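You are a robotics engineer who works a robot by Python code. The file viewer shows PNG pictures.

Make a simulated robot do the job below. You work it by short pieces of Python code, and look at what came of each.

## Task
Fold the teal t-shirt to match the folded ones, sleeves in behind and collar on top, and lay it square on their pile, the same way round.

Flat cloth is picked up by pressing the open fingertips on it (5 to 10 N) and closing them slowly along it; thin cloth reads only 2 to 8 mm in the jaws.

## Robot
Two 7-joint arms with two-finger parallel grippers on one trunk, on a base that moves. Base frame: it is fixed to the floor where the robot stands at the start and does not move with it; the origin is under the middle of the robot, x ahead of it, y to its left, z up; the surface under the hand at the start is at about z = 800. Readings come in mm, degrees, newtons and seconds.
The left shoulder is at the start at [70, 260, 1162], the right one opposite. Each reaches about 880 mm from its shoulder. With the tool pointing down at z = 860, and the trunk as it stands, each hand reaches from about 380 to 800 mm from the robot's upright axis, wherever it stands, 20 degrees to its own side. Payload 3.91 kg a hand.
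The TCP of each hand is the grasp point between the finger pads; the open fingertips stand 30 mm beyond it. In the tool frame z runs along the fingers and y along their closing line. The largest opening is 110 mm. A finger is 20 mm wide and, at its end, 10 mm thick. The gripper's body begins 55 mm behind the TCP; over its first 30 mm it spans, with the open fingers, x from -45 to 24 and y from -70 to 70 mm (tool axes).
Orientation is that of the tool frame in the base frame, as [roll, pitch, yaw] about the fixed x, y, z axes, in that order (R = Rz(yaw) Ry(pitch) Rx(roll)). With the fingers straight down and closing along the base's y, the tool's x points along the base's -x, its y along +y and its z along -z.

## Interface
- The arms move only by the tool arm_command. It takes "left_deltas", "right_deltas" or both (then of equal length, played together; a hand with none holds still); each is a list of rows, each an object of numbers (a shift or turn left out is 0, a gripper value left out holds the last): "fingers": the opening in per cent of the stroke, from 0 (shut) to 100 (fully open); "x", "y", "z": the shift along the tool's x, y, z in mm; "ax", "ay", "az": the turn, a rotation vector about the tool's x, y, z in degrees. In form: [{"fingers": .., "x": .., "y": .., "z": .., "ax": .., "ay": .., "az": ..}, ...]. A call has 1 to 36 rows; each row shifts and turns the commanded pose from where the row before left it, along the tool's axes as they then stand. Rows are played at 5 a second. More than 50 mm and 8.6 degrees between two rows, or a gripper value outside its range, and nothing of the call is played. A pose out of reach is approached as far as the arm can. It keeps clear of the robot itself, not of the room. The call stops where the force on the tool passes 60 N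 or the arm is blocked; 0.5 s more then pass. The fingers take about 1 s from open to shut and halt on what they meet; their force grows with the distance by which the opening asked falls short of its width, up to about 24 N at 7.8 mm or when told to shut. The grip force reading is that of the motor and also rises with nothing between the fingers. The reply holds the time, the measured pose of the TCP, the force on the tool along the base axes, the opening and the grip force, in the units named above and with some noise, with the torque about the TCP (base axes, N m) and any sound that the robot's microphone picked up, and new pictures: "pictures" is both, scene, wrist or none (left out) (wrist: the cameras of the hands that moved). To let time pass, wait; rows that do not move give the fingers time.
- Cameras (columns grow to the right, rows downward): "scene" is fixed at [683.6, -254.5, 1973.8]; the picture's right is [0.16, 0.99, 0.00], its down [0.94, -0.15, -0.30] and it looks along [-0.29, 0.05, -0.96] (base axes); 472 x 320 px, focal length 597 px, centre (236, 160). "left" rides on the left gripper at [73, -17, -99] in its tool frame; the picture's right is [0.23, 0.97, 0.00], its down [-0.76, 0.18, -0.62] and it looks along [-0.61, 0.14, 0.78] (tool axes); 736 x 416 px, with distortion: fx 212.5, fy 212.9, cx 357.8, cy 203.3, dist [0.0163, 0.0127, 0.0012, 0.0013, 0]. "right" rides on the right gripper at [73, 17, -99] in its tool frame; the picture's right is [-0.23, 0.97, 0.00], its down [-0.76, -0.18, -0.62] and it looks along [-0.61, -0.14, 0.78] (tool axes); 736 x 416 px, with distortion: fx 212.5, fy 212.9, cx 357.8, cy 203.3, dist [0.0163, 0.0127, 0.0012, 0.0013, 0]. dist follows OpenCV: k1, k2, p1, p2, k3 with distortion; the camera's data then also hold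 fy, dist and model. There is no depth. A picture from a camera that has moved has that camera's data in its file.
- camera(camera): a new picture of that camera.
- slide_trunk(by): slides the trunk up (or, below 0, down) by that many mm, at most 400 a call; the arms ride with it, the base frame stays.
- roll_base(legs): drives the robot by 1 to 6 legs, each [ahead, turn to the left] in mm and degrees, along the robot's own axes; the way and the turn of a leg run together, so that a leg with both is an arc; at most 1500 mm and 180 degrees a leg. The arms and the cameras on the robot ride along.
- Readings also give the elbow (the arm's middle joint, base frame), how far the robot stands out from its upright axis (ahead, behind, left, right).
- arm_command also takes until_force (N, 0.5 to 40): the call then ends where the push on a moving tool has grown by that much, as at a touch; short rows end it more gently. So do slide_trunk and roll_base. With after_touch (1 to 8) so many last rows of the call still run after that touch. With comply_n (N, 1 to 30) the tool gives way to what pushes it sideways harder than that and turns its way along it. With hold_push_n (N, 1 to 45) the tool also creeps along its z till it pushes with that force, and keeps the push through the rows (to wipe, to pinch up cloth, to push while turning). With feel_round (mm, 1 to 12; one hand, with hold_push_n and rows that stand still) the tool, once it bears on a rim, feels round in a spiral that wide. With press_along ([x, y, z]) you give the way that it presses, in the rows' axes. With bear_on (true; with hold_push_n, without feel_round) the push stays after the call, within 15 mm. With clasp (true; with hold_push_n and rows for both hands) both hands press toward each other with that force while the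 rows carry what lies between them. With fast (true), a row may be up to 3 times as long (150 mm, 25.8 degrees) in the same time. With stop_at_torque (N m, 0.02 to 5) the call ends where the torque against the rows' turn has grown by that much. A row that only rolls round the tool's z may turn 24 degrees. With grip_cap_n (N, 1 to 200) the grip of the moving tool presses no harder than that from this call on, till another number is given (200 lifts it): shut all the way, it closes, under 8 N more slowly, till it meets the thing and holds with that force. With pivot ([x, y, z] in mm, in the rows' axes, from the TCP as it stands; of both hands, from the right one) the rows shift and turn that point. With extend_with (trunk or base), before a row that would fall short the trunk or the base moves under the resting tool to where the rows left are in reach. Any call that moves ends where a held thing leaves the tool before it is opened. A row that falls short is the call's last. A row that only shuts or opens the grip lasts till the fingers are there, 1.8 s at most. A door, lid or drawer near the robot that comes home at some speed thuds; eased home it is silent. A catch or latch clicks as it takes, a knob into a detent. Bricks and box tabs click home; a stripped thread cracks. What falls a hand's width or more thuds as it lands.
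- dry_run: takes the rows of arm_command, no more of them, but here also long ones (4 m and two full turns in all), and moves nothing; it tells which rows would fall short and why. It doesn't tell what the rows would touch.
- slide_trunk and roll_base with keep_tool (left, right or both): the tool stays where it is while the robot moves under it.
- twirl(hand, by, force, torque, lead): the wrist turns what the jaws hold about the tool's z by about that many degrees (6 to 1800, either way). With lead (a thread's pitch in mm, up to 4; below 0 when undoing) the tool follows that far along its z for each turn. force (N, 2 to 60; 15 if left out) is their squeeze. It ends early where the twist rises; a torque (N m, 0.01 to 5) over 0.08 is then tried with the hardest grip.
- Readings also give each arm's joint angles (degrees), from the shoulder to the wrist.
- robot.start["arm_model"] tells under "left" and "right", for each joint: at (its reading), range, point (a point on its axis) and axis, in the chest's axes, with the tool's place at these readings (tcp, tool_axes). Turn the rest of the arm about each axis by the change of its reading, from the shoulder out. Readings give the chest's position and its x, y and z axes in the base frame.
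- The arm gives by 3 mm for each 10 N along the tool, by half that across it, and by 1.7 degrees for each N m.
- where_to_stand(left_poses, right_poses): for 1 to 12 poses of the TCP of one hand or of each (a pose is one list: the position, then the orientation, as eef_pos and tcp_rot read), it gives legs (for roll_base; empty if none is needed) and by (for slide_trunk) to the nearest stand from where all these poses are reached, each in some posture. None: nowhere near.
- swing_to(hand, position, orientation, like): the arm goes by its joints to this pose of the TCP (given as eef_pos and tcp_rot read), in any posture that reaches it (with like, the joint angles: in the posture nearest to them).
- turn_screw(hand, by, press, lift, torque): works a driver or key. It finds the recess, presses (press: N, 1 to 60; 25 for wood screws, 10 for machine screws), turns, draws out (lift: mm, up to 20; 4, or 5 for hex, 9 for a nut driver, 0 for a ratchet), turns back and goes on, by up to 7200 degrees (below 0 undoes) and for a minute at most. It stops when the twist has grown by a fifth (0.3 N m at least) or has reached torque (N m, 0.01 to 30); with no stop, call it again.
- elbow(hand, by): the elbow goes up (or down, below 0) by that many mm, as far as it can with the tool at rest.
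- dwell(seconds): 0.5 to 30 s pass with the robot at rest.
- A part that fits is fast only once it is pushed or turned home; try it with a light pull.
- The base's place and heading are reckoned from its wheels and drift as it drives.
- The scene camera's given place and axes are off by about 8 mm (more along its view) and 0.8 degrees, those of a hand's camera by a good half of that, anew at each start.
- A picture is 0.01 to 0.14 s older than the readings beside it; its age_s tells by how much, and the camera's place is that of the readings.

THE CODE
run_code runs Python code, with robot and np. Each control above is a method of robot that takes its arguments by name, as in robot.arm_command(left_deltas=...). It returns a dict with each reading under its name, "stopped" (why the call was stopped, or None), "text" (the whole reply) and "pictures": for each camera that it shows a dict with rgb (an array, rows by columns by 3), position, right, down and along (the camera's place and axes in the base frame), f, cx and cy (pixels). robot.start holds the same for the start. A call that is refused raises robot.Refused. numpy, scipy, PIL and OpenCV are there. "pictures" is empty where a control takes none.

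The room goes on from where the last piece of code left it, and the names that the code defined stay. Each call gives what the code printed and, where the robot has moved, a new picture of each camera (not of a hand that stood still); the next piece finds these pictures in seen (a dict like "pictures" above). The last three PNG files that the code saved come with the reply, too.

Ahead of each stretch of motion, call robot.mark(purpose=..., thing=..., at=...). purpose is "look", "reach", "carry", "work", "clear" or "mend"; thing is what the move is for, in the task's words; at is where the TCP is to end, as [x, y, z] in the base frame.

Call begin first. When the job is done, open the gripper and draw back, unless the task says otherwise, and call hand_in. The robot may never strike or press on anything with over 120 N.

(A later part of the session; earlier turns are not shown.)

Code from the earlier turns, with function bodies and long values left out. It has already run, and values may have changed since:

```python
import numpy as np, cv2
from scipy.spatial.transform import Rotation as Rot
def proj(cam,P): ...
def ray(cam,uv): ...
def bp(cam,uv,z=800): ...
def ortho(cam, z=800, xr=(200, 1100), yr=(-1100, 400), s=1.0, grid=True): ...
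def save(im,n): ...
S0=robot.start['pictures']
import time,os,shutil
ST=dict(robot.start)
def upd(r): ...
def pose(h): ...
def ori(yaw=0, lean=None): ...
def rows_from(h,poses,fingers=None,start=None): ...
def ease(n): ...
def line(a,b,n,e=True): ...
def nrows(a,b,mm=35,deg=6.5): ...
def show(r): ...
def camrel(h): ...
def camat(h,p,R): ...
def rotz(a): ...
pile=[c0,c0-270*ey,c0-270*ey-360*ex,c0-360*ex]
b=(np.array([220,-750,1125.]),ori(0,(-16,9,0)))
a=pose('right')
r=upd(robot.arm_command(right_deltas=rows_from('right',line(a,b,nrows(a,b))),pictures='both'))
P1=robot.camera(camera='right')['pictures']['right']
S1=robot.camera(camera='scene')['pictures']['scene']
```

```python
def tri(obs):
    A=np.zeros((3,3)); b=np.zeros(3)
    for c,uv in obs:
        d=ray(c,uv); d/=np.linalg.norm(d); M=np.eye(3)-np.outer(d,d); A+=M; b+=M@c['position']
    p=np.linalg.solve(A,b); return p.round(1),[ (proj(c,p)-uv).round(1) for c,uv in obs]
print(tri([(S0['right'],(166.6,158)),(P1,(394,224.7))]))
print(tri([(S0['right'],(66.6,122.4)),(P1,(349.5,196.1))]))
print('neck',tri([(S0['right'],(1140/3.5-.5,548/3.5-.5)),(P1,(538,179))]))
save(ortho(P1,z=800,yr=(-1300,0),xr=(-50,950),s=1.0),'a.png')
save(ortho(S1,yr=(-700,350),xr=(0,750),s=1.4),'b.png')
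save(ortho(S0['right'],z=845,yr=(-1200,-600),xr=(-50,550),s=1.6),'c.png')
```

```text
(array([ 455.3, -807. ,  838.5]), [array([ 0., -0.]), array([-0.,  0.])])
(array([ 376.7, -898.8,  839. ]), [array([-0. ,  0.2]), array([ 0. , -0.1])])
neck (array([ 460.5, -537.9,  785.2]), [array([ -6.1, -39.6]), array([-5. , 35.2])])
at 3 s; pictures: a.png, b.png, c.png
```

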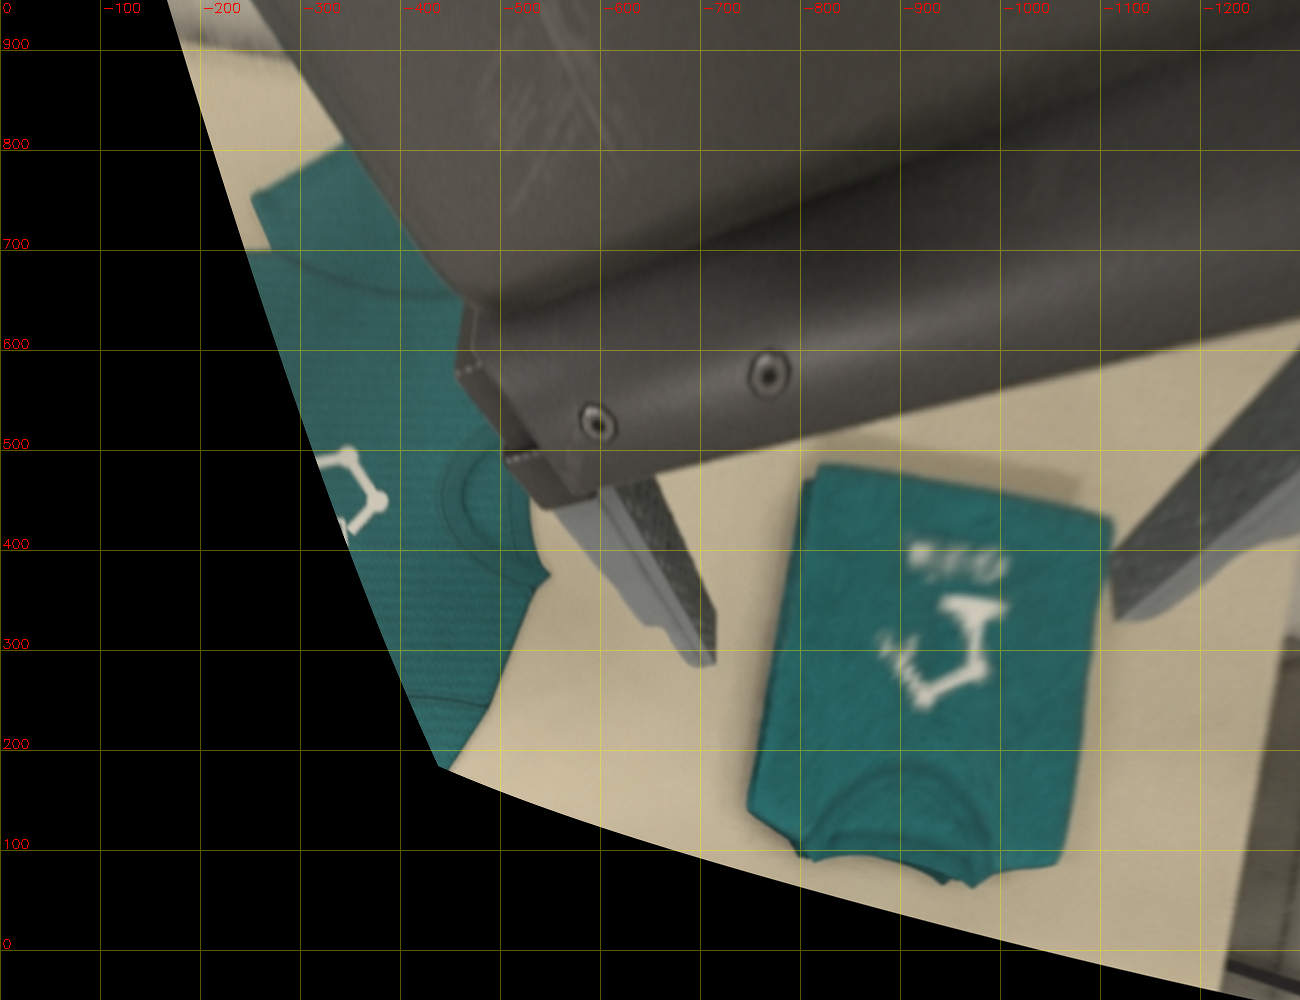

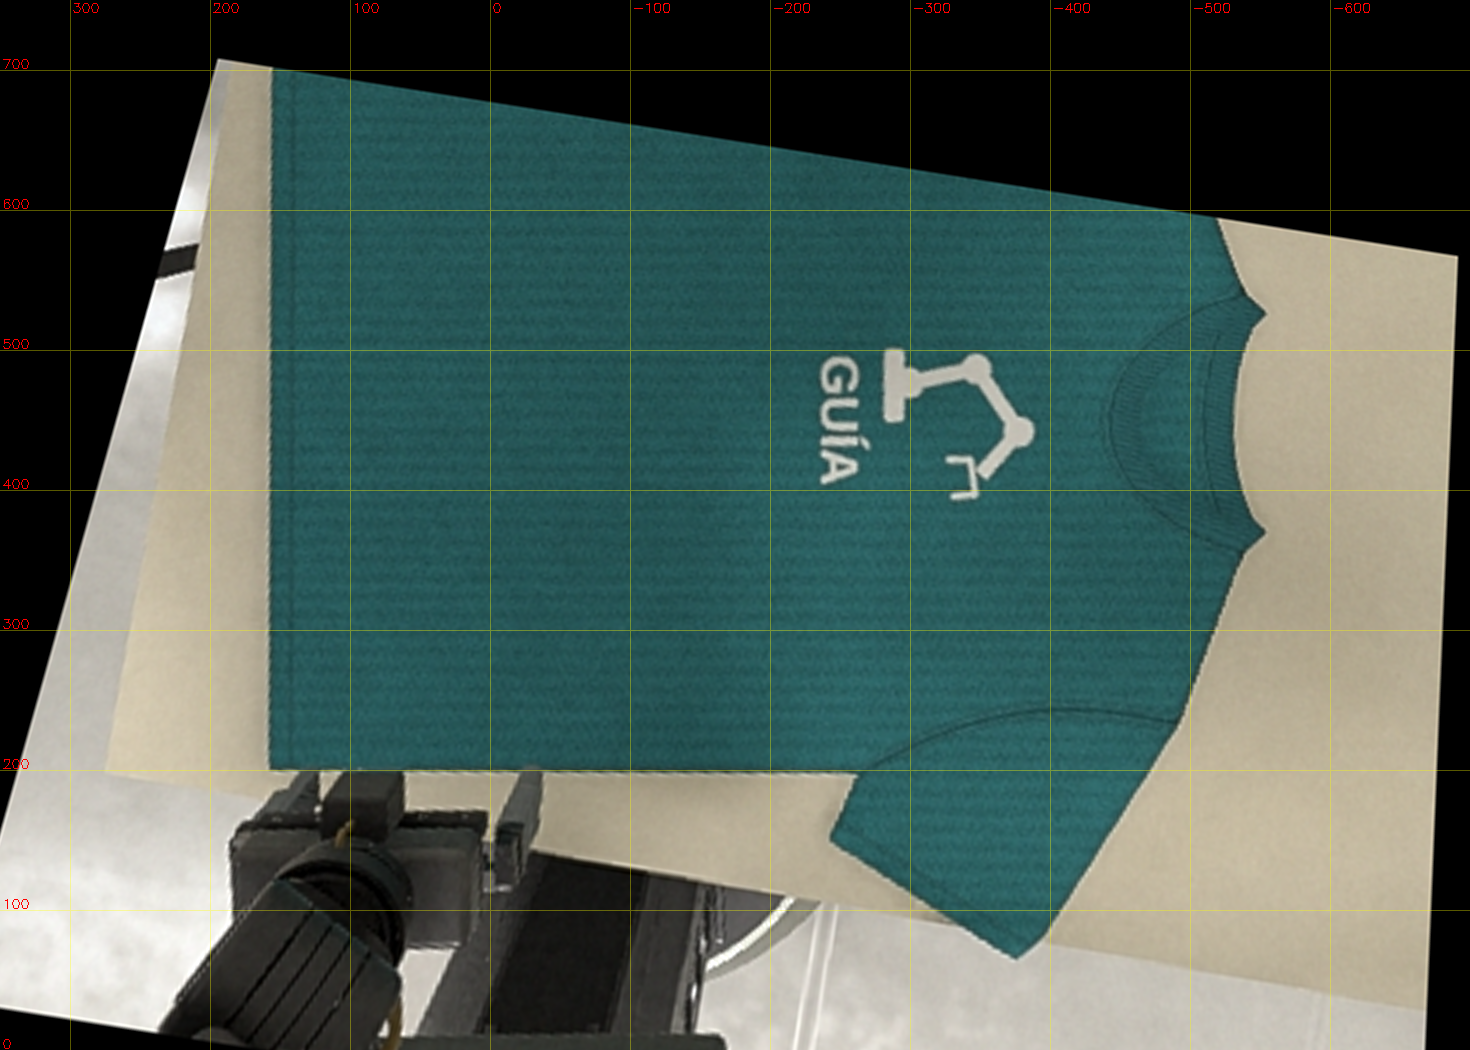

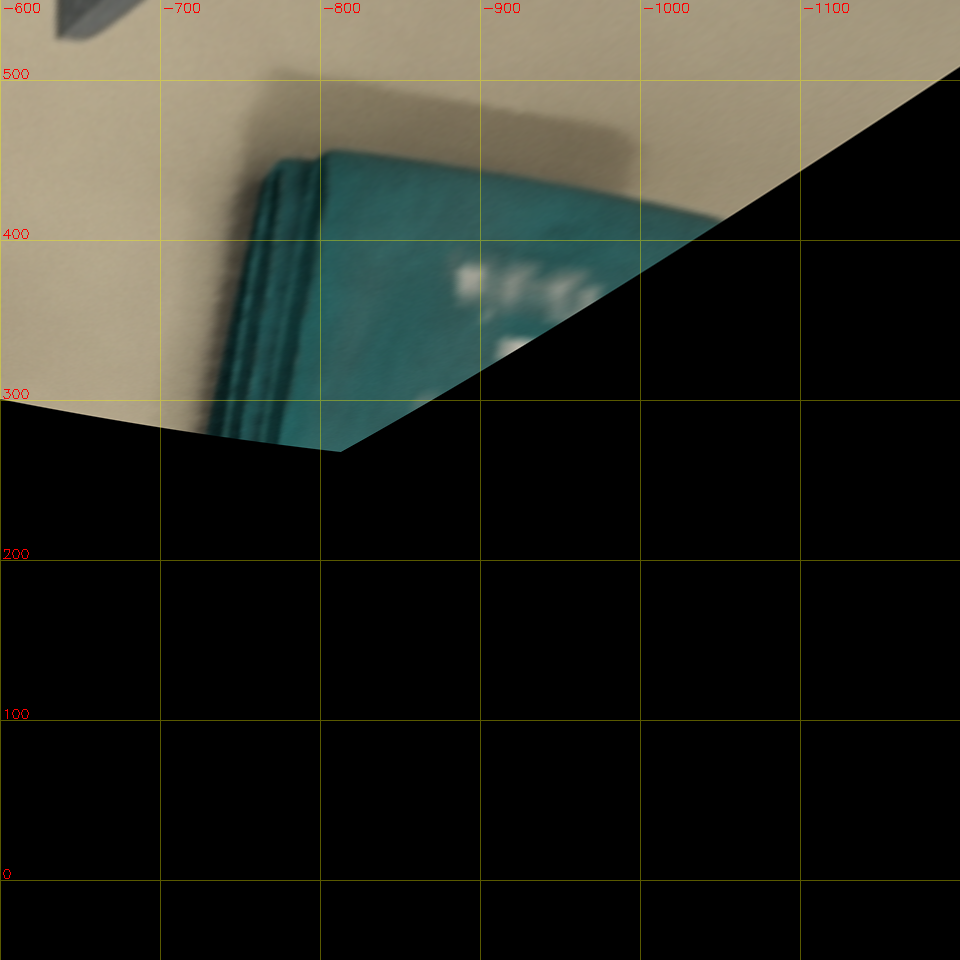

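```python
def dry(L=None,Rr=None):
    kw={}
    if L: kw['left_deltas']=rows_from('left',L)
    if Rr: kw['right_deltas']=rows_from('right',Rr)
    try:
        r=robot.dry_run(**kw); print(r['text'])
    except robot.Refused as e: print('refused',e)
def tip(p,R):  # TCP pose for a fingertip point
    return (np.array(p,float)-R.apply([0,0,30]),R)
def seq(y):
    return [tip((317,y,880),ori(90)),tip((317,y,802),ori(90)),tip((440,y,930),ori(90)),tip((567,y,1050),ori(90)),tip((440,y,920),ori(90,(0,-10,0))),tip((305,y,806),ori(90,(0,-20,0))),tip((290,y,880),ori(90,(0,-20,0))),
            tip((563,y,880),ori(90)),tip((563,y,802),ori(90)),tip((313,y,1050),ori(90)),tip((430,y,920),ori(90,(0,10,0))),tip((545,y,806),ori(90,(0,20,0))),tip((570,y,880),ori(90,(0,20,0)))]
dry(seq(130),seq(-492))
print(shutil.which('gcc'),shutil.which('cc'))
```

```text
left hand would fall short: row 6, 7, 8 (row 6: joint 3, 4 at its end (1 is at the shoulder); short by 74.0 mm and 4.0 degrees; another posture of the arm reaches the last pose; with extend_with the robot looks for a place from which the rows are in reach)
right hand would fall short: row 7, 12, 13 (row 7: joint 4, 5 at its end (1 is at the shoulder); short by 20.0 mm and 0.0 degrees; another posture of the arm reaches the last pose; with extend_with the robot looks for a place from which the rows are in reach)
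None None
at 3 s; pictures: scene
```

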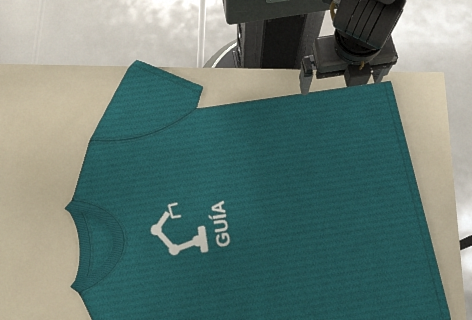

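```python
from scipy.optimize import least_squares
AM=robot.start['arm_model']
def rodr(a,t):
    K=np.array([[0,-a[2],a[1]],[a[2],0,-a[0]],[-a[1],a[0],0]]); return np.eye(3)+np.sin(t)*K+(1-np.cos(t))*K@K
AX={h:[np.array(a)/np.linalg.norm(a) for a in AM[h]['axis']] for h in AM}
PT={h:np.array(AM[h]['point']) for h in AM}
def fk(h,q,full=False):
    m=AM[h]; R=np.eye(3); t=np.zeros(3); pts=[]; axs=[]
    for i in range(7):
        pts.append(R@PT[h][i]+t); axs.append(R@AX[h][i])
        Ri=rodr(AX[h][i],np.radians(q[i]-m['at'][i])); ti=PT[h][i]-Ri@PT[h][i]
        t=R@ti+t; R=R@Ri
    p=R@np.array(m['tcp'])+t; Q=R@np.array(m['tool_axes']).T
    return (p,Q,np.array(pts),np.array(axs)) if full else (p,Q)
p,Q=fk('right',ST['right_joint angles']); print(p+ST['chest position'],ST['right_eef_pos'],Rot.from_matrix(Q).as_euler('xyz',degrees=True),ST['chest position'])
def ik(h,p,R,q0,it=80,center=0.0):
    lo,hi=np.array(AM[h]['range']).T; q=np.clip(np.array(q0,float),lo,hi); Rm=R.as_matrix()
    for k in range(it):
        pp,Q,pts,axs=fk(h,q,True)
        e=np.r_[p-pp,200*Rot.from_matrix(Rm@Q.T).as_rotvec()]
        J=np.vstack([np.cross(axs,pp-pts).T,200*axs.T])*np.pi/180
        w=np.ones(7)
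        for _ in range(3):
            Jw=J*w; Ji=Jw.T@np.linalg.inv(Jw@Jw.T+0.05*np.eye(6)); dq=Ji@e
            if center and k<it-10:
                mlo=np.maximum(0,25-(q-lo)); mhi=np.maximum(0,25-(hi-q)); g=(mlo-mhi)*center*w
                dq=dq+g-Ji@(Jw@g)
            bad=((q<=lo)&(dq<0))|((q>=hi)&(dq>0))
            if not (bad&(w>0)).any(): break
            w[bad]=0
        dq*=min(1,10/max(1e-9,np.abs(dq).max())); q=np.clip(q+dq,lo,hi)
        if not center and np.linalg.norm(e)<0.3: break
    return q,np.linalg.norm(e),np.minimum(q-lo,hi-q).min()
def track(h,poses,chest,head=0,q0=None,verbose=True):
    q=np.array(ST[h+'_joint angles'] if q0 is None else q0,float); Z=rotz(-head); out=[]
    for p,R in poses:
        q,e,m=ik(h,Z.apply(np.array(p)-chest),Z*R,q,it=50,center=0.3); out.append((e,m))
        if verbose: print(h,np.round(p),q.round(),round(e,1),round(m), 'elbow',(Z.inv().apply(fk(h,q,True)[2][3])+chest).round())
    return np.array(out),q
for h,y in(('left',130),('right',-492)):
    track(h,seq(y),np.array([0,0,1162.]))
for dz in(-100,0,100,200):
    for h,y in(('left',130),('right',-492)):
        o,_=track(h,seq(y),np.array([0,0,1162.+dz]),verbose=False); print(dz,h,o[:,0].round(),o[:,1].round())
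```

```text
[ 219.12643372 -749.64713278 1126.72885996] [219.3, -750.2, 1125.8] [-163.71338382   -8.86760532  178.74233964] [-0.1, -0.3, 1161.7]
left [317. 130. 910.] [ 116.    9. -120.  144.  -54.   -3.  -53.] 0.0 0 elbow [ 416.  291. 1315.]
left [317. 130. 832.] [ 101.    8. -123.  138.  -60.  -15.  -57.] 0.0 6 elbow [ 444.  286. 1218.]
left [440. 130. 960.] [ 120.   16. -119.  121.  -59.   15.  -79.] 0.0 23 elbow [ 400.  341. 1332.]
left [ 567.  130. 1080.] [ 129.    8. -127.   86.  -63.   41. -106.] 0.0 20 elbow [ 373.  291. 1388.]
left [435. 130. 950.] [ 121.   14. -121.  129.  -58.    1.  -71.] 0.0 15 elbow [ 399.  328. 1338.]
left [295. 130. 834.] [ 111.  -23. -143.  144.  -48.  -36.  -30.] 25.7 0 elbow [ 397.   95. 1261.]
left [280. 130. 908.] [ 133.  -23. -137.  144.  -31.  -14.  -37.] 56.0 0 elbow [ 332.   93. 1379.]
left [563. 130. 910.] [ 109.   11. -124.   90.  -60.   19. -102.] 0.0 23 elbow [ 430.  308. 1271.]
left [563. 130. 832.] [  99.   11. -123.   85.  -60.   12. -105.] 0.0 24 elbow [ 444.  306. 1206.]
left [ 313.  130. 1080.] [ 138.   21. -101.  142.  -57.   32.  -54.] 0.0 2 elbow [ 320.  366. 1428.]
left [435. 130. 950.] [ 117.   16. -120.  114.  -59.   25.  -84.] 0.0 25 elbow [ 408.  339. 1315.]
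left [555. 130. 834.] [  97.    2. -131.   64.  -66.   41. -119.] 0.0 16 elbow [ 448.  249. 1191.]
left [580. 130. 908.] [ 105.   -2. -137.   59.  -68.   54. -123.] 0.0 10 elbow [ 440.  226. 1239.]
right [ 317. -492.  910.] [-19. 115.  -3. 131. -57.   3.  46.] 0.0 13 elbow [ 152. -603. 1303.]
right [ 317. -492.  832.] [-40. 111.   5. 127. -51.  -7.  43.] 0.0 17 elbow [ 184. -612. 1249.]
right [ 440. -492.  960.] [-38. 125.  22. 110. -61.  18.  43.] 0.0 22 elbow [ 231. -564. 1323.]
right [ 567. -492. 1080.] [-44. 146.  23.  74. -65.  45.  28.] 0.0 1 elbow [ 313. -462. 1373.]
right [ 435. -492.  950.] [-33. 117.  21. 118. -59.   6.  44.] 0.0 25 elbow [ 193. -593. 1296.]
right [ 295. -492.  834.] [-51.  73.  43. 137. -74. -25.  29.] 0.0 7 elbow [  12. -627. 1086.]
right [ 280. -492.  908.] [-64.  74.  72. 144. -84.  -9.  37.] 6.9 0 elbow [   4. -631. 1119.]
right [ 563. -492.  910.] [-61. 138.  29.  81. -52.  27.  37.] 0.0 5 elbow [ 339. -500. 1281.]
right [ 563. -492.  832.] [-66. 147.   9.  81. -24.  28.  51.] 1.9 0 elbow [ 375. -462. 1264.]
right [ 313. -492. 1080.] [  5. 130.  -3. 130. -64.  32.  44.] 0.0 14 elbow [  79. -551. 1406.]
right [ 435. -492.  950.] [-44. 131.  21. 104. -62.  27.  40.] 0.0 16 elbow [ 269. -539. 1325.]
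right [ 555. -492.  834.] [-66. 147.  12.  78. -37.  40.  44.] 43.4 0 elbow [ 375. -460. 1265.]
right [ 580. -492.  908.] [-66. 147.  25.  67. -59.  45.  29.] 35.4 0 elbow [ 378. -455. 1268.]
-100 left [ 0.  0.  0.  0.  0. 51. 60.  0.  0.  0.  0.  0.  0.] [ 0.  0. 25. 13. 17.  0.  0. 22. 23. 13. 25. 15.  4.]
-100 right [ 0.  0.  0. 16.  0.  0.  3.  0.  0.  0.  0. 18. 40.] [12. 12. 15.  0. 22.  0.  0.  6.  8.  7. 10.  0.  0.]
0 left [ 0.  0.  0.  0.  0. 26. 56.  0.  0.  0.  0.  0.  0.] [ 0.  6. 23. 20. 15.  0.  0. 23. 24.  2. 25. 16. 10.]
0 right [ 0.  0.  0.  0.  0.  0.  7.  0.  2.  0.  0. 43. 35.] [13. 17. 22.  1. 25.  7.  0.  5.  0. 14. 16.  0.  0.]
100 left [ 0.  0.  0.  0.  0.  0. 23.  0.  0.  3.  0.  0.  0.] [ 8. 18. 25. 22. 20.  3.  0. 25. 25.  0. 25. 16. 11.]
100 right [  0.   4.   0.   0.   0.   0.   0.  16.  76.   0.   0. 103.  69.] [19.  0. 14.  7. 18. 19.  9.  0.  0. 11.  8.  0.  0.]
200 left [0. 0. 0. 0. 0. 0. 0. 0. 0. 0. 0. 7. 2.] [21. 24. 25. 24. 24.  9.  0. 25. 25.  1. 25.  0.  0.]
200 right [ 0.  0.  0.  0.  0.  0.  0.  0.  0.  0.  0. 24. 24.] [16. 26. 16. 16. 25. 25. 21. 25. 33.  1. 20.  0.  0.]
at 3 s; pictures: none, as the robot has not moved
```

```python
SEED={'left':[[116,9,-120,130,-54,-3,-53],[60,40,-90,120,-40,-30,-50]],'right':[[-30,118,10,115,-58,5,44],[20,100,-30,110,-50,-20,60]]}
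def best(h,p,R,chest,head=0,seeds=None):
    Z=rotz(-head); o=[]
    for s in (seeds or SEED[h]):
        q,e,m=ik(h,Z.apply(np.array(p)-chest),Z*R,s,it=45,center=0.4); o.append((m if e<1.5 else -e,q))
    return o
def keyposes(y,xn,xf,t):
    return [tip((317,y,802),ori(90)),tip((560,y,1040),ori(90)),tip((xn+15,y,806),ori(90,(0,-t,0))),tip((xn-20,y,860),ori(90,(0,-t,0))),
     tip((xf,y,802),ori(90)),tip((xf-240,y,1040),ori(90)),tip((xf-15,y,806),ori(90,(0,t,0))),tip((xf+20,y,860),ori(90,(0,t,0)))]
t0=time.time()
for t in(0,12):
  for dz in(-150,-75,0,75,150):
    s=f't{t} dz{dz} '
    for h,y in(('left',130),('right',-492)):
        s+=h[0]+' '+' '.join('%4d'%best(h,p,R,np.array([0,0,1162.+dz]),seeds=SEED[h][:1])[0][0] for p,R in keyposes(y,317,593,t))+' | '
    print(s)
print(time.time()-t0)
```

```text
t0 dz-150 l    0    8    1   -6   21   15   21   18 | r   11  -28   13    9    3    1    5    0 | 
t0 dz-75 l    0   17    2  -12   22   15   23   20 | r   12    0   14    8    1   10    4    0 | 
t0 dz0 l    5   20    7   -4   23    8   23   22 | r   17    2   19   10  -18   17   -7   -4 | 
t0 dz75 l   14   22   16    3   24    5   24   23 | r    5    7    5   16  -69   17  -59  -39 | 
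t0 dz150 l   22   23   22   13   24    6   24   24 | r  -51    7  -50    2 -131   18 -122  -93 | 
t12 dz-150 l    0    8  -19  -34   21   15   15    0 | r   11  -28    6    3    3    1  -10  -37 | 
t12 dz-75 l    0   17  -14  -40   22   15   17    9 | r   12    0    8    1    1   10  -15  -30 | 
t12 dz0 l    5   20    0  -30   23    8   19   12 | r   17    2   13    4  -18   17  -38  -39 | 
t12 dz75 l   14   22    9   -5   24    5   19   13 | r    5    7   10   10  -69   17  -82  -68 | 
t12 dz150 l   22   23   17    8   24    6   17    3 | r  -51    7  -38    9 -131   18 -139 -115 | 
2.9553334712982178
at 3 s; pictures: none, as the robot has not moved
```

```python
for head in(8,14):
 for fx in(0,30):
  for dz in(-75,-25,25):
    s=f'h{head} fx{fx} dz{dz} '
    for h,y in(('left',130),('right',-492)):
        s+=h[0]+' '+' '.join('%4d'%best(h,p,R,np.array([fx,0,1162.+dz]),head,seeds=SEED[h][:1])[0][0] for p,R in keyposes(y,297,573,10))+' | '
    print(s)
for uv in[(228,23),(243,23),(263,20),(305,14),(324,12),(263,67),(300,68),(243,67)]:
    print(uv,[bp(S1,uv,z).round().tolist() for z in(1100,1000,900,800,600,400)])
save(cv2.resize(S1['rgb'][:110,180:420],None,fx=5,fy=5,interpolation=cv2.INTER_CUBIC),'a.png')
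save(cv2.resize(P1['rgb'][:416,0:330],None,fx=2.5,fy=2.5,interpolation=cv2.INTER_CUBIC),'b.png')
```

```text
h8 fx0 dz-75 l    7   16    0  -23   21   18   16    8 | r    9    3    4    0   13    8    8    6 | 
h8 fx0 dz-25 l   10   19    2  -18   21   14   16   10 | r   12    9    7    0    7   13    3    4 | 
h8 fx0 dz25 l   15   21    7   -7   20   11   15    9 | r   16   14   11    3    0   11   -8    0 | 
h8 fx30 dz-75 l    2   20  -15  -40   24   13   20   15 | r    5    6    1   -9   18    7   13   10 | 
h8 fx30 dz-25 l    5   23   -3  -36   23    8   20   16 | r    8   11    4   -5   11   10    7    8 | 
h8 fx30 dz25 l    9   24    2  -25   23    5   19   15 | r   12   16    8    1    3    7    0    2 | 
h14 fx0 dz-75 l   13    7    4   -4   11   24    5   -4 | r    8    7    3    0   23    5   17   14 | 
h14 fx0 dz-25 l   16   10    7    0   11   19    4   -4 | r   11   13    6    0   16   10   10   11 | 
h14 fx0 dz25 l   20   12   12    1   10   16    3   -6 | r   15   18   10    3    6   10    2    5 | 
h14 fx30 dz-75 l    7   13    0  -23   15   18   11    4 | r    4    8    1   -7   26    3   23   17 | 
h14 fx30 dz-25 l   10   15    2  -19   15   14   10    4 | r    7   14    4   -3   21    7   15   17 | 
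h14 fx30 dz25 l   14   16    7   -9   14   10    9    3 | r   12   19    8    1   11    6    6   10 | 
(228, 23) [[181.0, -188.0, 1100.0], [123.0, -180.0, 1000.0], [66.0, -173.0, 900.0], [8.0, -165.0, 800.0], [-107.0, -150.0, 600.0], [-222.0, -134.0, 400.0]]
(243, 23) [[185.0, -163.0, 1100.0], [128.0, -153.0, 1000.0], [71.0, -143.0, 900.0], [14.0, -132.0, 800.0], [-101.0, -111.0, 600.0], [-215.0, -90.0, 400.0]]
(263, 20) [[184.0, -130.0, 1100.0], [127.0, -116.0, 1000.0], [70.0, -101.0, 900.0], [13.0, -87.0, 800.0], [-101.0, -59.0, 600.0], [-215.0, -30.0, 400.0]]
(305, 14) [[184.0, -59.0, 1100.0], [127.0, -37.0, 1000.0], [70.0, -14.0, 900.0], [13.0, 8.0, 800.0], [-101.0, 53.0, 600.0], [-216.0, 97.0, 400.0]]
(324, 12) [[186.0, -27.0, 1100.0], [129.0, -1.0, 1000.0], [72.0, 25.0, 900.0], [15.0, 51.0, 800.0], [-99.0, 103.0, 600.0], [-213.0, 155.0, 400.0]]
(263, 67) [[269.0, -144.0, 1100.0], [221.0, -132.0, 1000.0], [174.0, -119.0, 900.0], [126.0, -107.0, 800.0], [31.0, -81.0, 600.0], [-64.0, -56.0, 400.0]]
(300, 68) [[280.0, -86.0, 1100.0], [234.0, -67.0, 1000.0], [187.0, -47.0, 900.0], [141.0, -28.0, 800.0], [49.0, 11.0, 600.0], [-44.0, 49.0, 400.0]]
(243, 67) [[264.0, -176.0, 1100.0], [215.0, -167.0, 1000.0], [167.0, -158.0, 900.0], [119.0, -149.0, 800.0], [23.0, -131.0, 600.0], [-73.0, -113.0, 400.0]]
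at 3 s; pictures: a.png, b.png
```

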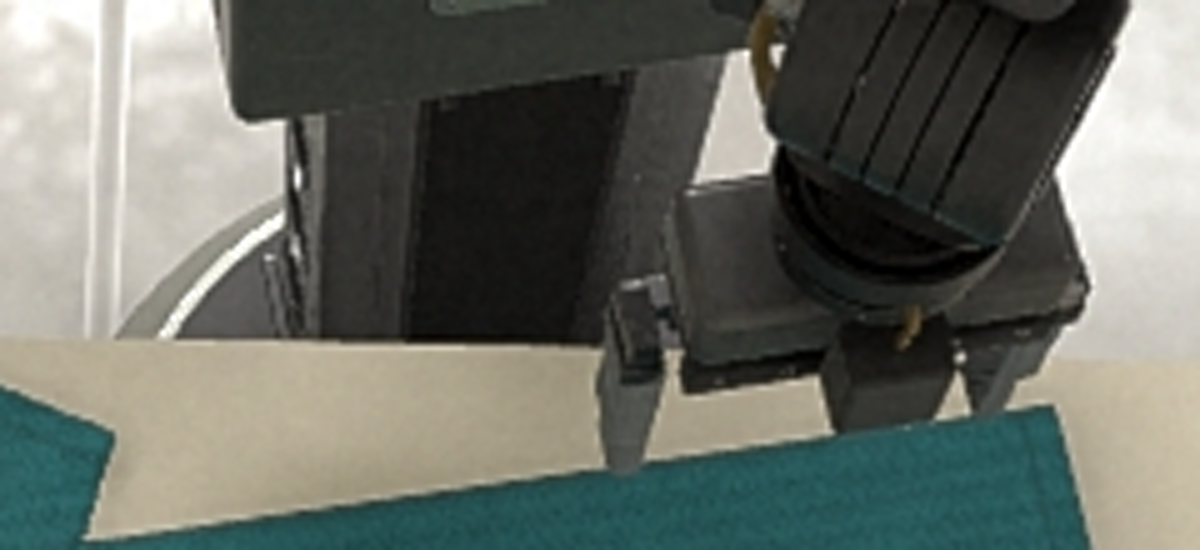

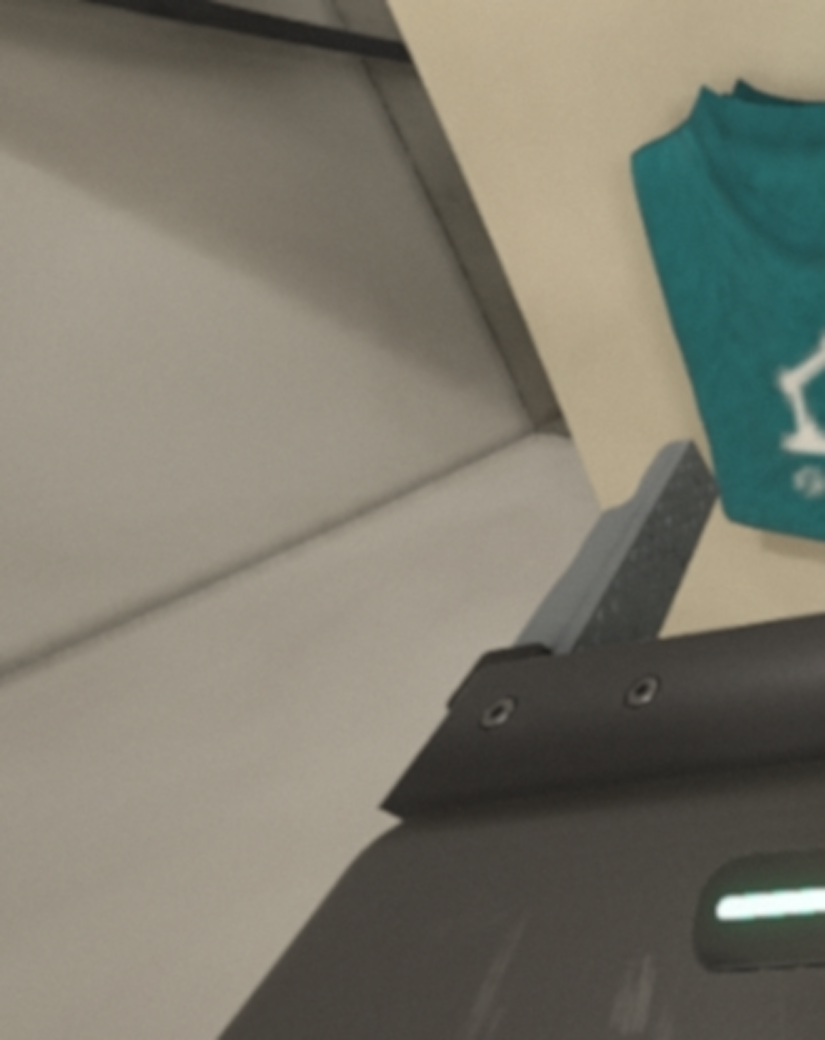

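```python
def seq2(y,t=10):
    return [tip((317,y,880),ori(90)),tip((317,y,802),ori(90)),tip((342,y,802),ori(90)),tip((450,y,930),ori(90)),tip((570,y,1045),ori(90)),tip((430,y,900),ori(90,(0,-t/2,0))),tip((320,y,806),ori(90,(0,-t,0))),tip((300,y,825),ori(90,(0,-t,0))),tip((310,y,880),ori(90)),
            tip((570,y,880),ori(90)),tip((570,y,802),ori(90)),tip((545,y,802),ori(90)),tip((430,y,920),ori(90)),tip((305,y,1040),ori(90)),tip((440,y,900),ori(90,(0,t/2,0))),tip((545,y,806),ori(90,(0,t,0))),tip((570,y,825),ori(90,(0,t,0))),tip((565,y,900),ori(90))]
def asif(poses,head,d=(0,0,0)):
    Z=rotz(-head); return [(Z.apply(p-np.array(d)),Z*R) for p,R in poses]
for head in(0,8,12):
    print(head); dry(asif(seq2(130),head),asif(seq2(-492),head))
```

```text
0
left hand would fall short: row 8, 9 (row 8: joint 3, 4 at its end (1 is at the shoulder); short by 25.0 mm and 0.0 degrees; another posture of the arm reaches the last pose; with extend_with the robot looks for a place from which the rows are in reach)
right hand would fall short: row 9, 11, 16, 17 (row 9: joint 1, 5 at its end (1 is at the shoulder); short by 30.0 mm and 5.0 degrees; another posture of the arm reaches the last pose; with extend_with the robot looks for a place from which the rows are in reach)
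8
every row is in reach
12
every row is in reach
at 3 s; pictures: scene
```

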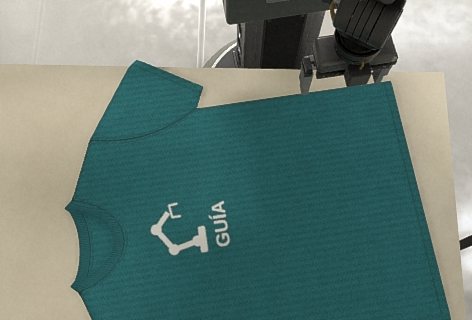

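```python
def both(L,Rr,fl=None,fr=None,**kw):
    assert len(L)==len(Rr)
    r=upd(robot.arm_command(left_deltas=rows_from('left',L,fl),right_deltas=rows_from('right',Rr,fr),**kw)); show(r); return r
def pics(names=('scene','left','right')):
    return {n:robot.camera(camera=n)['pictures'][n] for n in names}
robot.mark(purpose='reach',thing='teal t-shirt, near fold line at shoulder and hem',at=[317,-492,900])
r=upd(robot.roll_base(legs=[[0,11]])); show(r); print(r['robot x, y, heading'])
gl=tip((318,130,870),ori(90)); gr=tip((316,-492,870),ori(90))
n=max(nrows(pose('left'),gl),nrows(pose('right'),gr))
L=line(pose('left'),gl,n); Rr=line(pose('right'),gr,n)
d=robot.dry_run(left_deltas=rows_from('left',L),right_deltas=rows_from('right',Rr)); print(n,d['text'])
if 'every row' in d['text']:
    f=list(np.linspace(100,45,n+1)[1:])
    r=both(L,Rr,f,f)
    P2=pics()
    save(ortho(P2['left'],yr=(-50,300),xr=(130,530),s=2.2),'a.png')
    save(ortho(P2['right'],yr=(-620,-220),xr=(50,600),s=1.8),'b.png')
```

```text
t 4.2 stopped None
left [314.1, 42.2, 1097.5] [180.0, 0.0, -169.0] F [0.1, -0.1, 0.1] open 109.9 0.1 q [131.6, -0.8, -89.7, 120.4, -65.5, 34.7, -140.8]
right [359.0, -693.9, 1125.5] [-163.7, -9.0, -170.3] F [-0.5, 0.7, 0.5] open 109.9 0.1 q [7.1, 135.3, -34.9, 93.6, -71.2, 26.3, 82.2]
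[-0.9, 2.1, 11.0]
13 every row is in reach
t 7.3 stopped None
left [318.1, 129.7, 900.0] [-180.0, -0.1, -89.7] F [0.0, 0.1, 0.0] open 49.0 0.2 q [106.7, 4.1, -108.6, 133.2, -66.0, 0.7, -64.2]
right [316.3, -492.3, 899.7] [179.8, 0.0, -90.1] F [0.2, 0.0, 0.3] open 49.0 0.0 q [21.3, 115.5, -49.9, 135.2, -55.2, -0.4, 40.7]
at 7 s; pictures: scene, right, left, a.png, b.png
```

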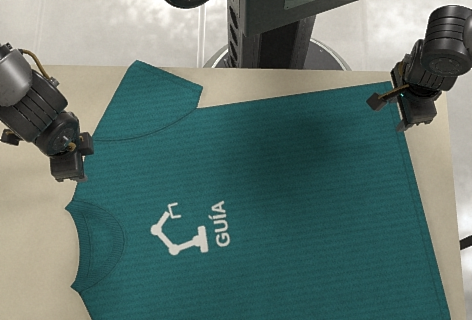

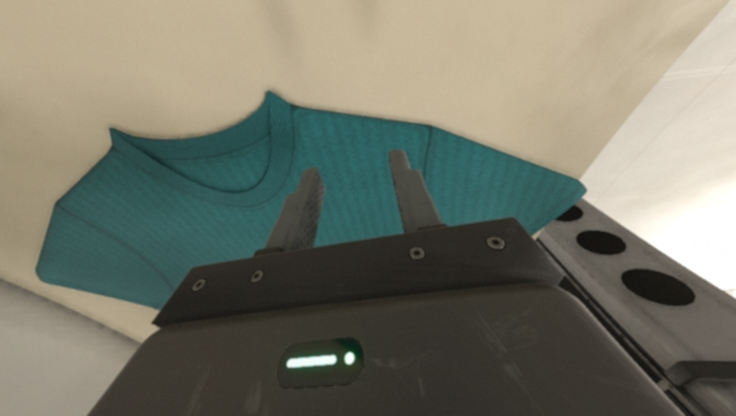

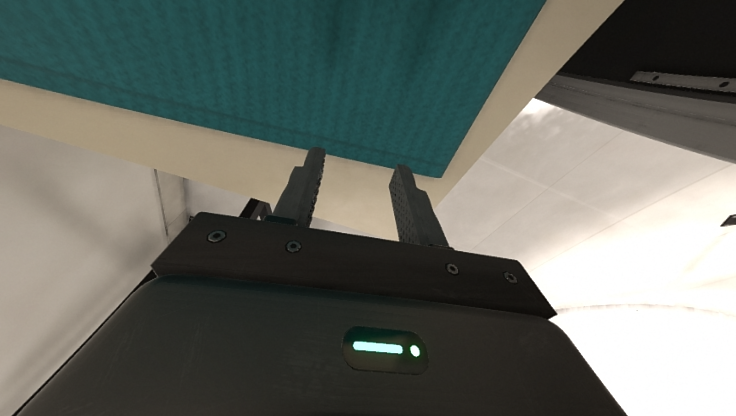

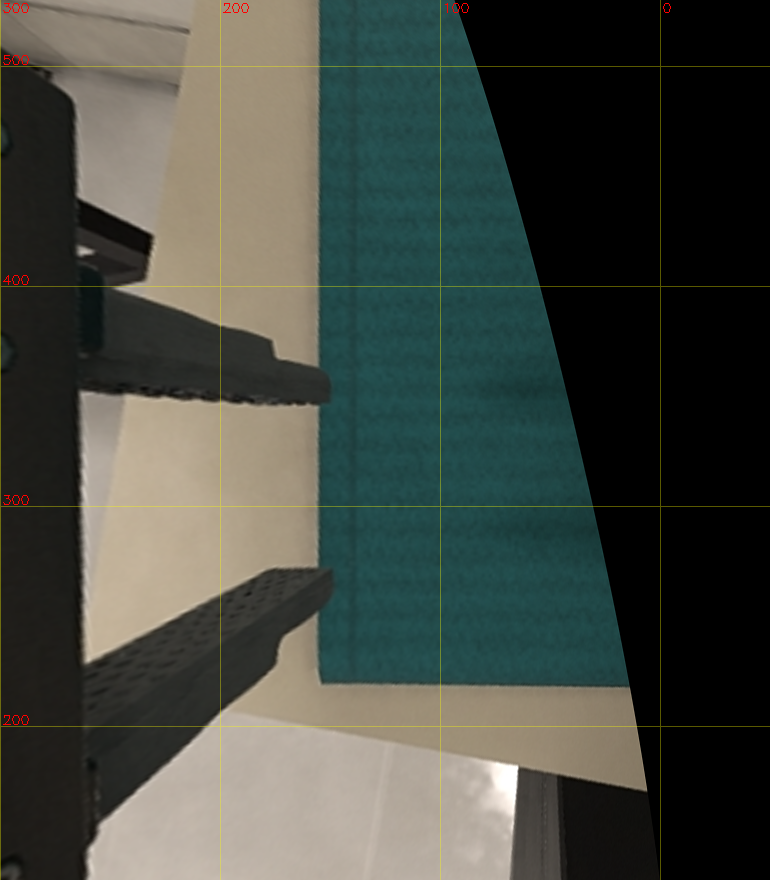

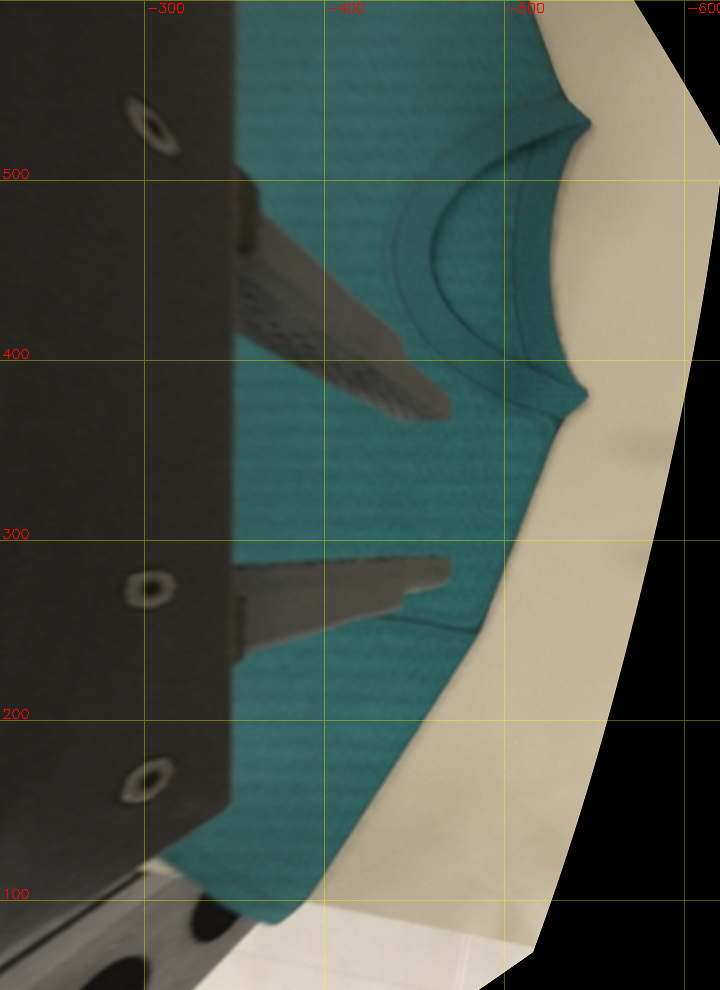

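```python
gl=tip((329,133,812),ori(90)); gr=tip((316,-493,812),ori(90))
robot.mark(purpose='reach',thing='teal t-shirt, near fold line at shoulder and hem',at=[316,-493,830])
r=both(line(pose('left'),gl,4),line(pose('right'),gr,4))
r=upd(robot.arm_command(left_deltas=[{'z':0}]*8,right_deltas=[{'z':0}]*8,hold_push_n=8)); show(r); print(r['text'])
```

```text
t 8.7 stopped None
left [328.9, 133.0, 842.0] [179.9, -0.1, -90.3] F [-0.1, 0.3, 0.1] open 49.0 0.1 q [98.9, 3.5, -114.9, 127.3, -64.9, -7.1, -71.0]
right [314.9, -493.2, 841.6] [-179.8, 0.0, -89.7] F [-0.2, 0.1, 0.1] open 49.0 0.2 q [19.4, 108.2, -57.0, 131.4, -50.7, -9.2, 36.9]
t 10.5 stopped None
left [328.7, 133.3, 832.3] [-179.9, -0.2, -90.3] F [-0.1, 0.7, 11.5] open 49.0 0.1 q [97.6, 3.3, -115.7, 126.5, -64.8, -8.5, -71.7]
right [315.6, -492.9, 832.1] [-179.7, 0.0, -89.7] F [0.1, -0.2, 8.3] open 49.0 0.1 q [19.0, 106.9, -57.8, 130.5, -50.0, -10.3, 36.3]
time: 10.5
left_eef_pos: [328.7, 133.3, 832.3]
left_tcp_rot: [-179.9, -0.2, -90.3]
left_contact_force: [-0.1, 0.7, 11.5]
left_mean force: [0.42, 0.08, 3.61]
left_moment: [-0.01, 0.04, 0.02]
left_opening: 49.0
left_finger_force: 0.1
left_joint angles: [97.6, 3.3, -115.7, 126.5, -64.8, -8.5, -71.7]
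left_elbow: [391.0, 335.0, 1201.0]
right_eef_pos: [315.6, -492.9, 832.1]
right_tcp_rot: [-179.7, 0.0, -89.7]
right_contact_force: [0.1, -0.2, 8.3]
right_mean force: [-0.01, -0.14, 3.62]
right_moment: [0.01, 0.01, 0.0]
right_opening: 49.0
right_finger_force: 0.1
right_joint angles: [19.0, 106.9, -57.8, 130.5, -50.0, -10.3, 36.3]
right_elbow: [177.0, -607.0, 1250.0]
left joints allow a turn about the tool's z of: [100.0, -240.0]
right joints allow a turn about the tool's z of: [130.0, -200.0]
trunk travel left (down, up): [-672.0, 268.0]
robot x, y, heading: [-0.8, 2.1, 11.0]
stands out: [520.0, 280.0, 340.0, 700.0]
chest position: [-0.7, 0.3, 1164.0]
chest axes: [[0.9817, 0.1903, 0.0007], [-0.1903, 0.9817, -0.0005], [-0.0007, 0.0003, 1.0]]
at 11 s; pictures: scene, right, left
```

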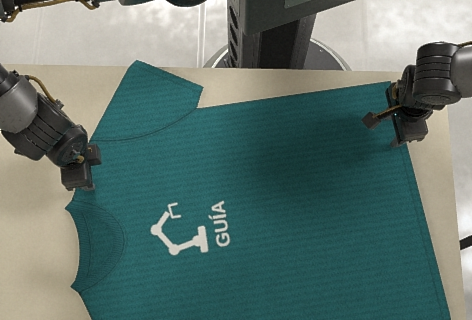

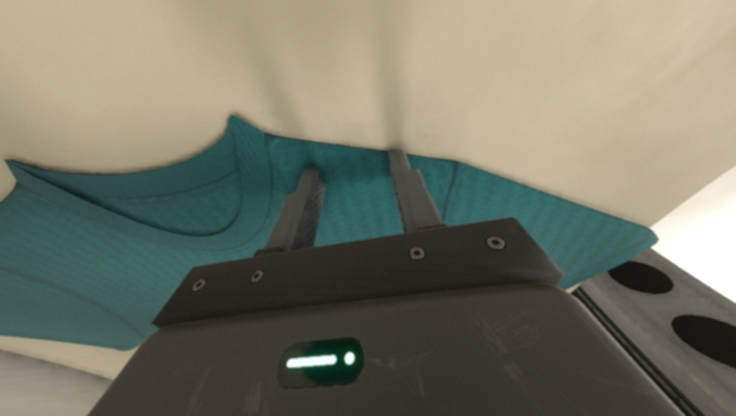

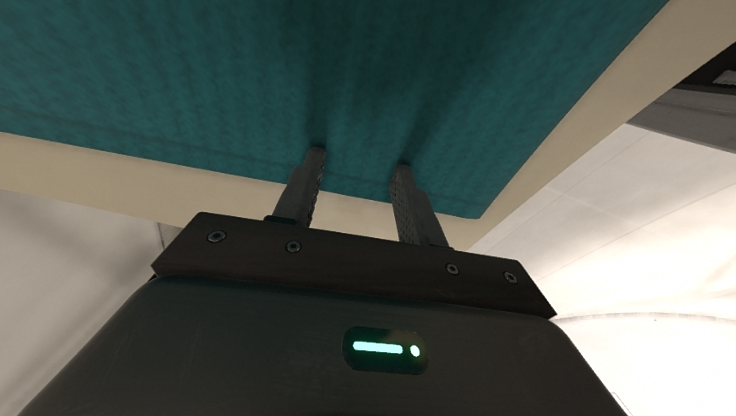

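```python
def pinch_rows(h,shift,f0=45,n=9,extra=3):
    p,R=pose(h); d=R.inv().apply(np.array(shift,float)/n)
    return [dict(x=float(d[0]),y=float(d[1]),fingers=float(f0*(1-(i+1)/n))) for i in range(n)]+[dict(fingers=0.0)]*extra
robot.mark(purpose='reach',thing='teal t-shirt, pinch the near fold line',at=[338,-493,832])
r=upd(robot.arm_command(left_deltas=pinch_rows('left',(22,0,0)),right_deltas=pinch_rows('right',(22,0,0)),hold_push_n=8)); show(r)
P3=pics()
save(cv2.resize(P3['left']['rgb'][60:260,240:500],None,fx=4,fy=4,interpolation=cv2.INTER_CUBIC),'a.png')
save(cv2.resize(P3['right']['rgb'][60:260,240:500],None,fx=4,fy=4,interpolation=cv2.INTER_CUBIC),'b.png')
```

```text
t 13.1 stopped None
left [348.4, 133.4, 832.5] [-179.8, -0.3, -90.5] F [-2.4, -0.5, 8.6] open 6.4 6.3 q [97.6, 4.2, -115.5, 122.6, -64.5, -6.7, -76.3]
right [335.9, -493.5, 832.2] [-179.7, 0.3, -89.7] F [-2.3, 0.7, 8.0] open 6.0 4.1 q [19.0, 104.3, -53.4, 127.5, -54.3, -8.3, 36.6]
at 13 s; pictures: scene, right, left, a.png, b.png
```

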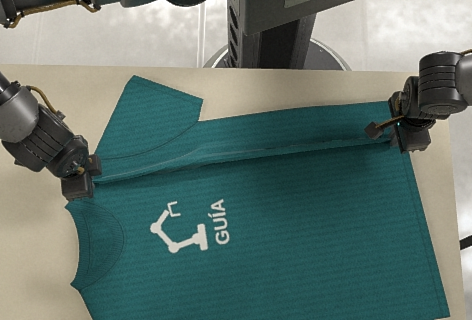

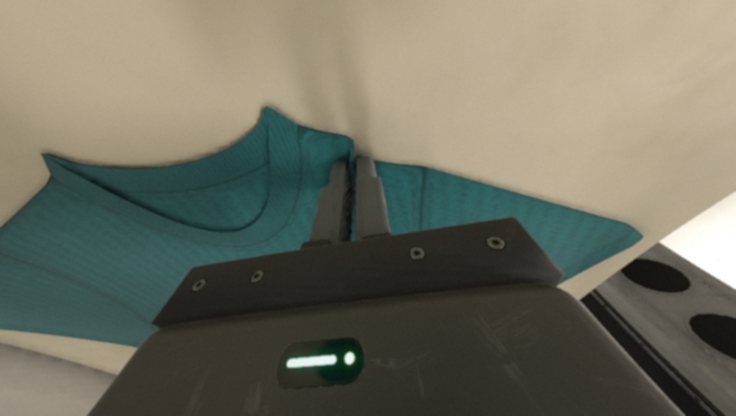

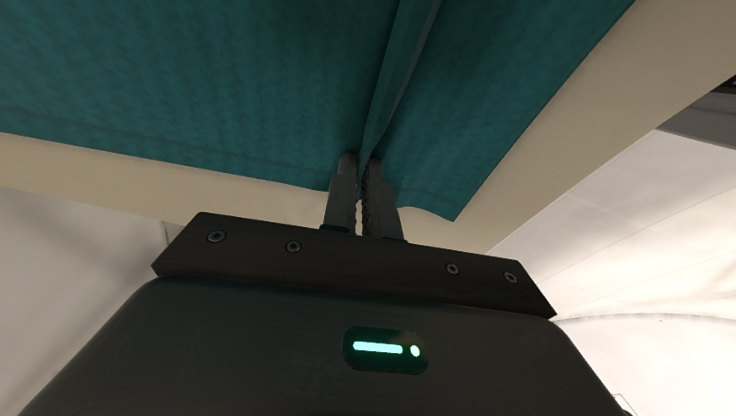

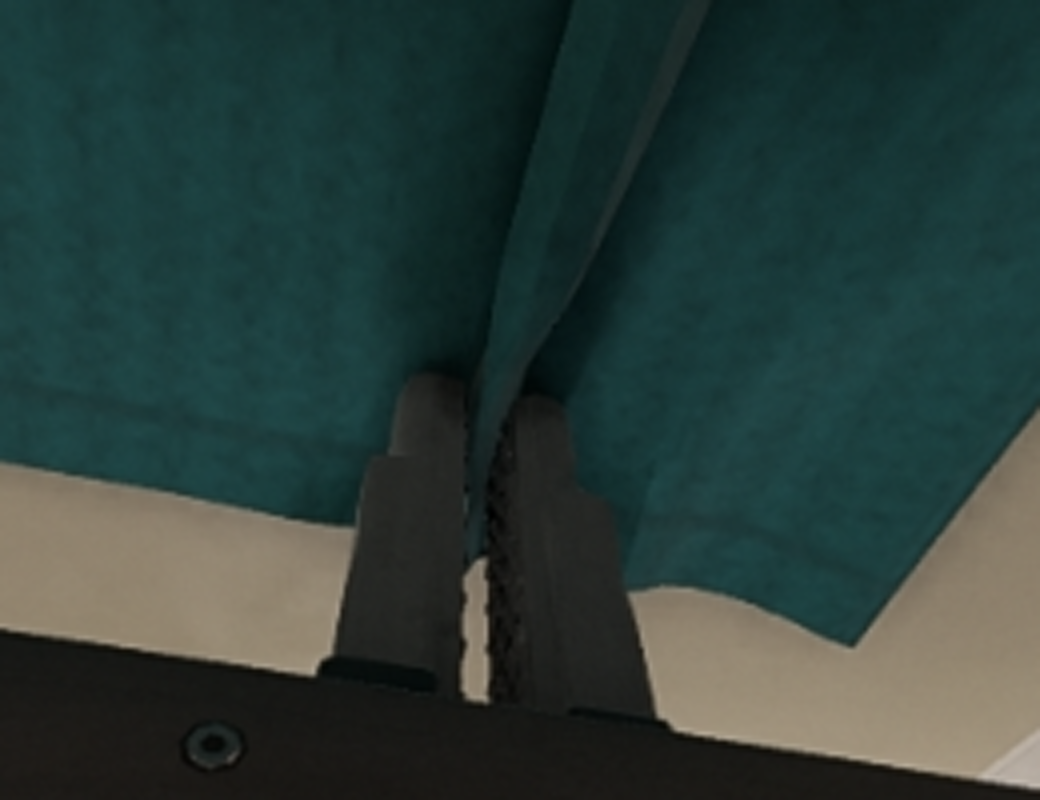

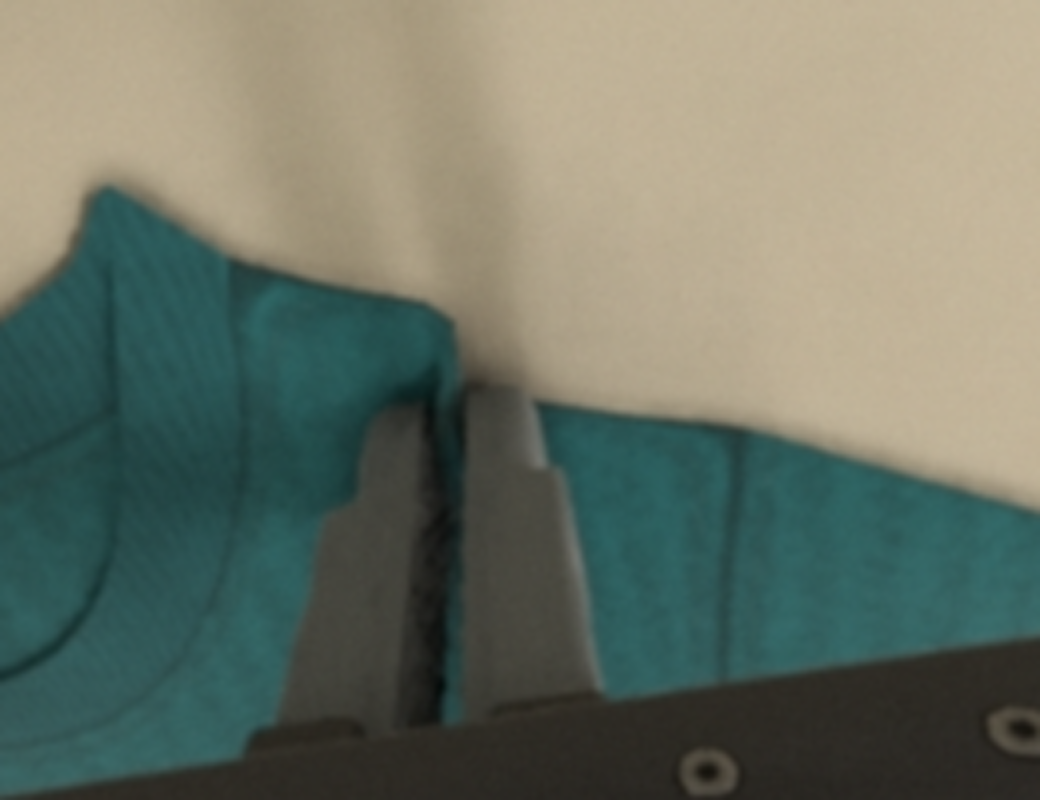

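```python
from scipy.interpolate import PchipInterpolator
def spline(keys,n,e=True):
    # keys: list of (pos,R); smooth path through them, n rows, spaced by arc length
    P=np.array([k[0] for k in keys],float); R0_=keys[0][1]
    RV=np.array([(k[1]*R0_.inv()).as_rotvec() for k in keys])
    s=np.r_[0,np.cumsum(np.linalg.norm(np.diff(P,axis=0),axis=1)+1e-3+100*np.linalg.norm(np.diff(RV,axis=0),axis=1))]
    f=PchipInterpolator(s/s[-1],np.c_[P,RV]); T=ease(n) if e else np.arange(1,n+1)/n
    return [(f(t)[:3],Rot.from_rotvec(f(t)[3:])*R0_) for t in T]
def tipof(h):
    p,R=pose(h); return p+R.apply([0,0,30])
AL,AR=tipof('left'),tipof('right'); print(AL,AR)
def kk(A,dy,lst): return [tip(A+np.array([s,dy*min(1,hh/60),hh]),ori(90)) for s,hh in lst]
lst=[(0,0),(15,35),(100,130),(215,245)]
L=spline([pose('left')]+kk(AL,2,lst)[1:],16); Rr=spline([pose('right')]+kk(AR,-2,lst)[1:],16)
L=[pose('left')]+L; Rr=[pose('right')]+Rr
dry(L,Rr)
robot.mark(purpose='work',thing='teal t-shirt, fold the near side and sleeve in behind',at=Rr[-1][0].tolist())
r=both(L,Rr)
P4=pics()
save(cv2.resize(P4['scene']['rgb'],None,fx=2.5,fy=2.5,interpolation=cv2.INTER_CUBIC),'a.png')
```

```text
[348.50334481 133.24201418 802.500594  ] [ 336.05625431 -493.34210293  802.20082246]
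every row is in reach
t 20.9 stopped None
left [565.8, 133.7, 1074.5] [179.6, 0.3, -89.6] F [0.3, -0.3, -0.6] open 5.8 4.8 q [123.7, -6.9, -122.1, 67.0, -70.6, 44.8, -118.9]
right [552.8, -494.4, 1073.9] [-179.9, -0.1, -90.2] F [-0.4, 0.8, -0.4] open 3.5 24.3 q [-24.7, 132.0, 7.1, 89.2, -65.9, 37.6, 30.9]
at 21 s; pictures: scene, right, left, a.png
```

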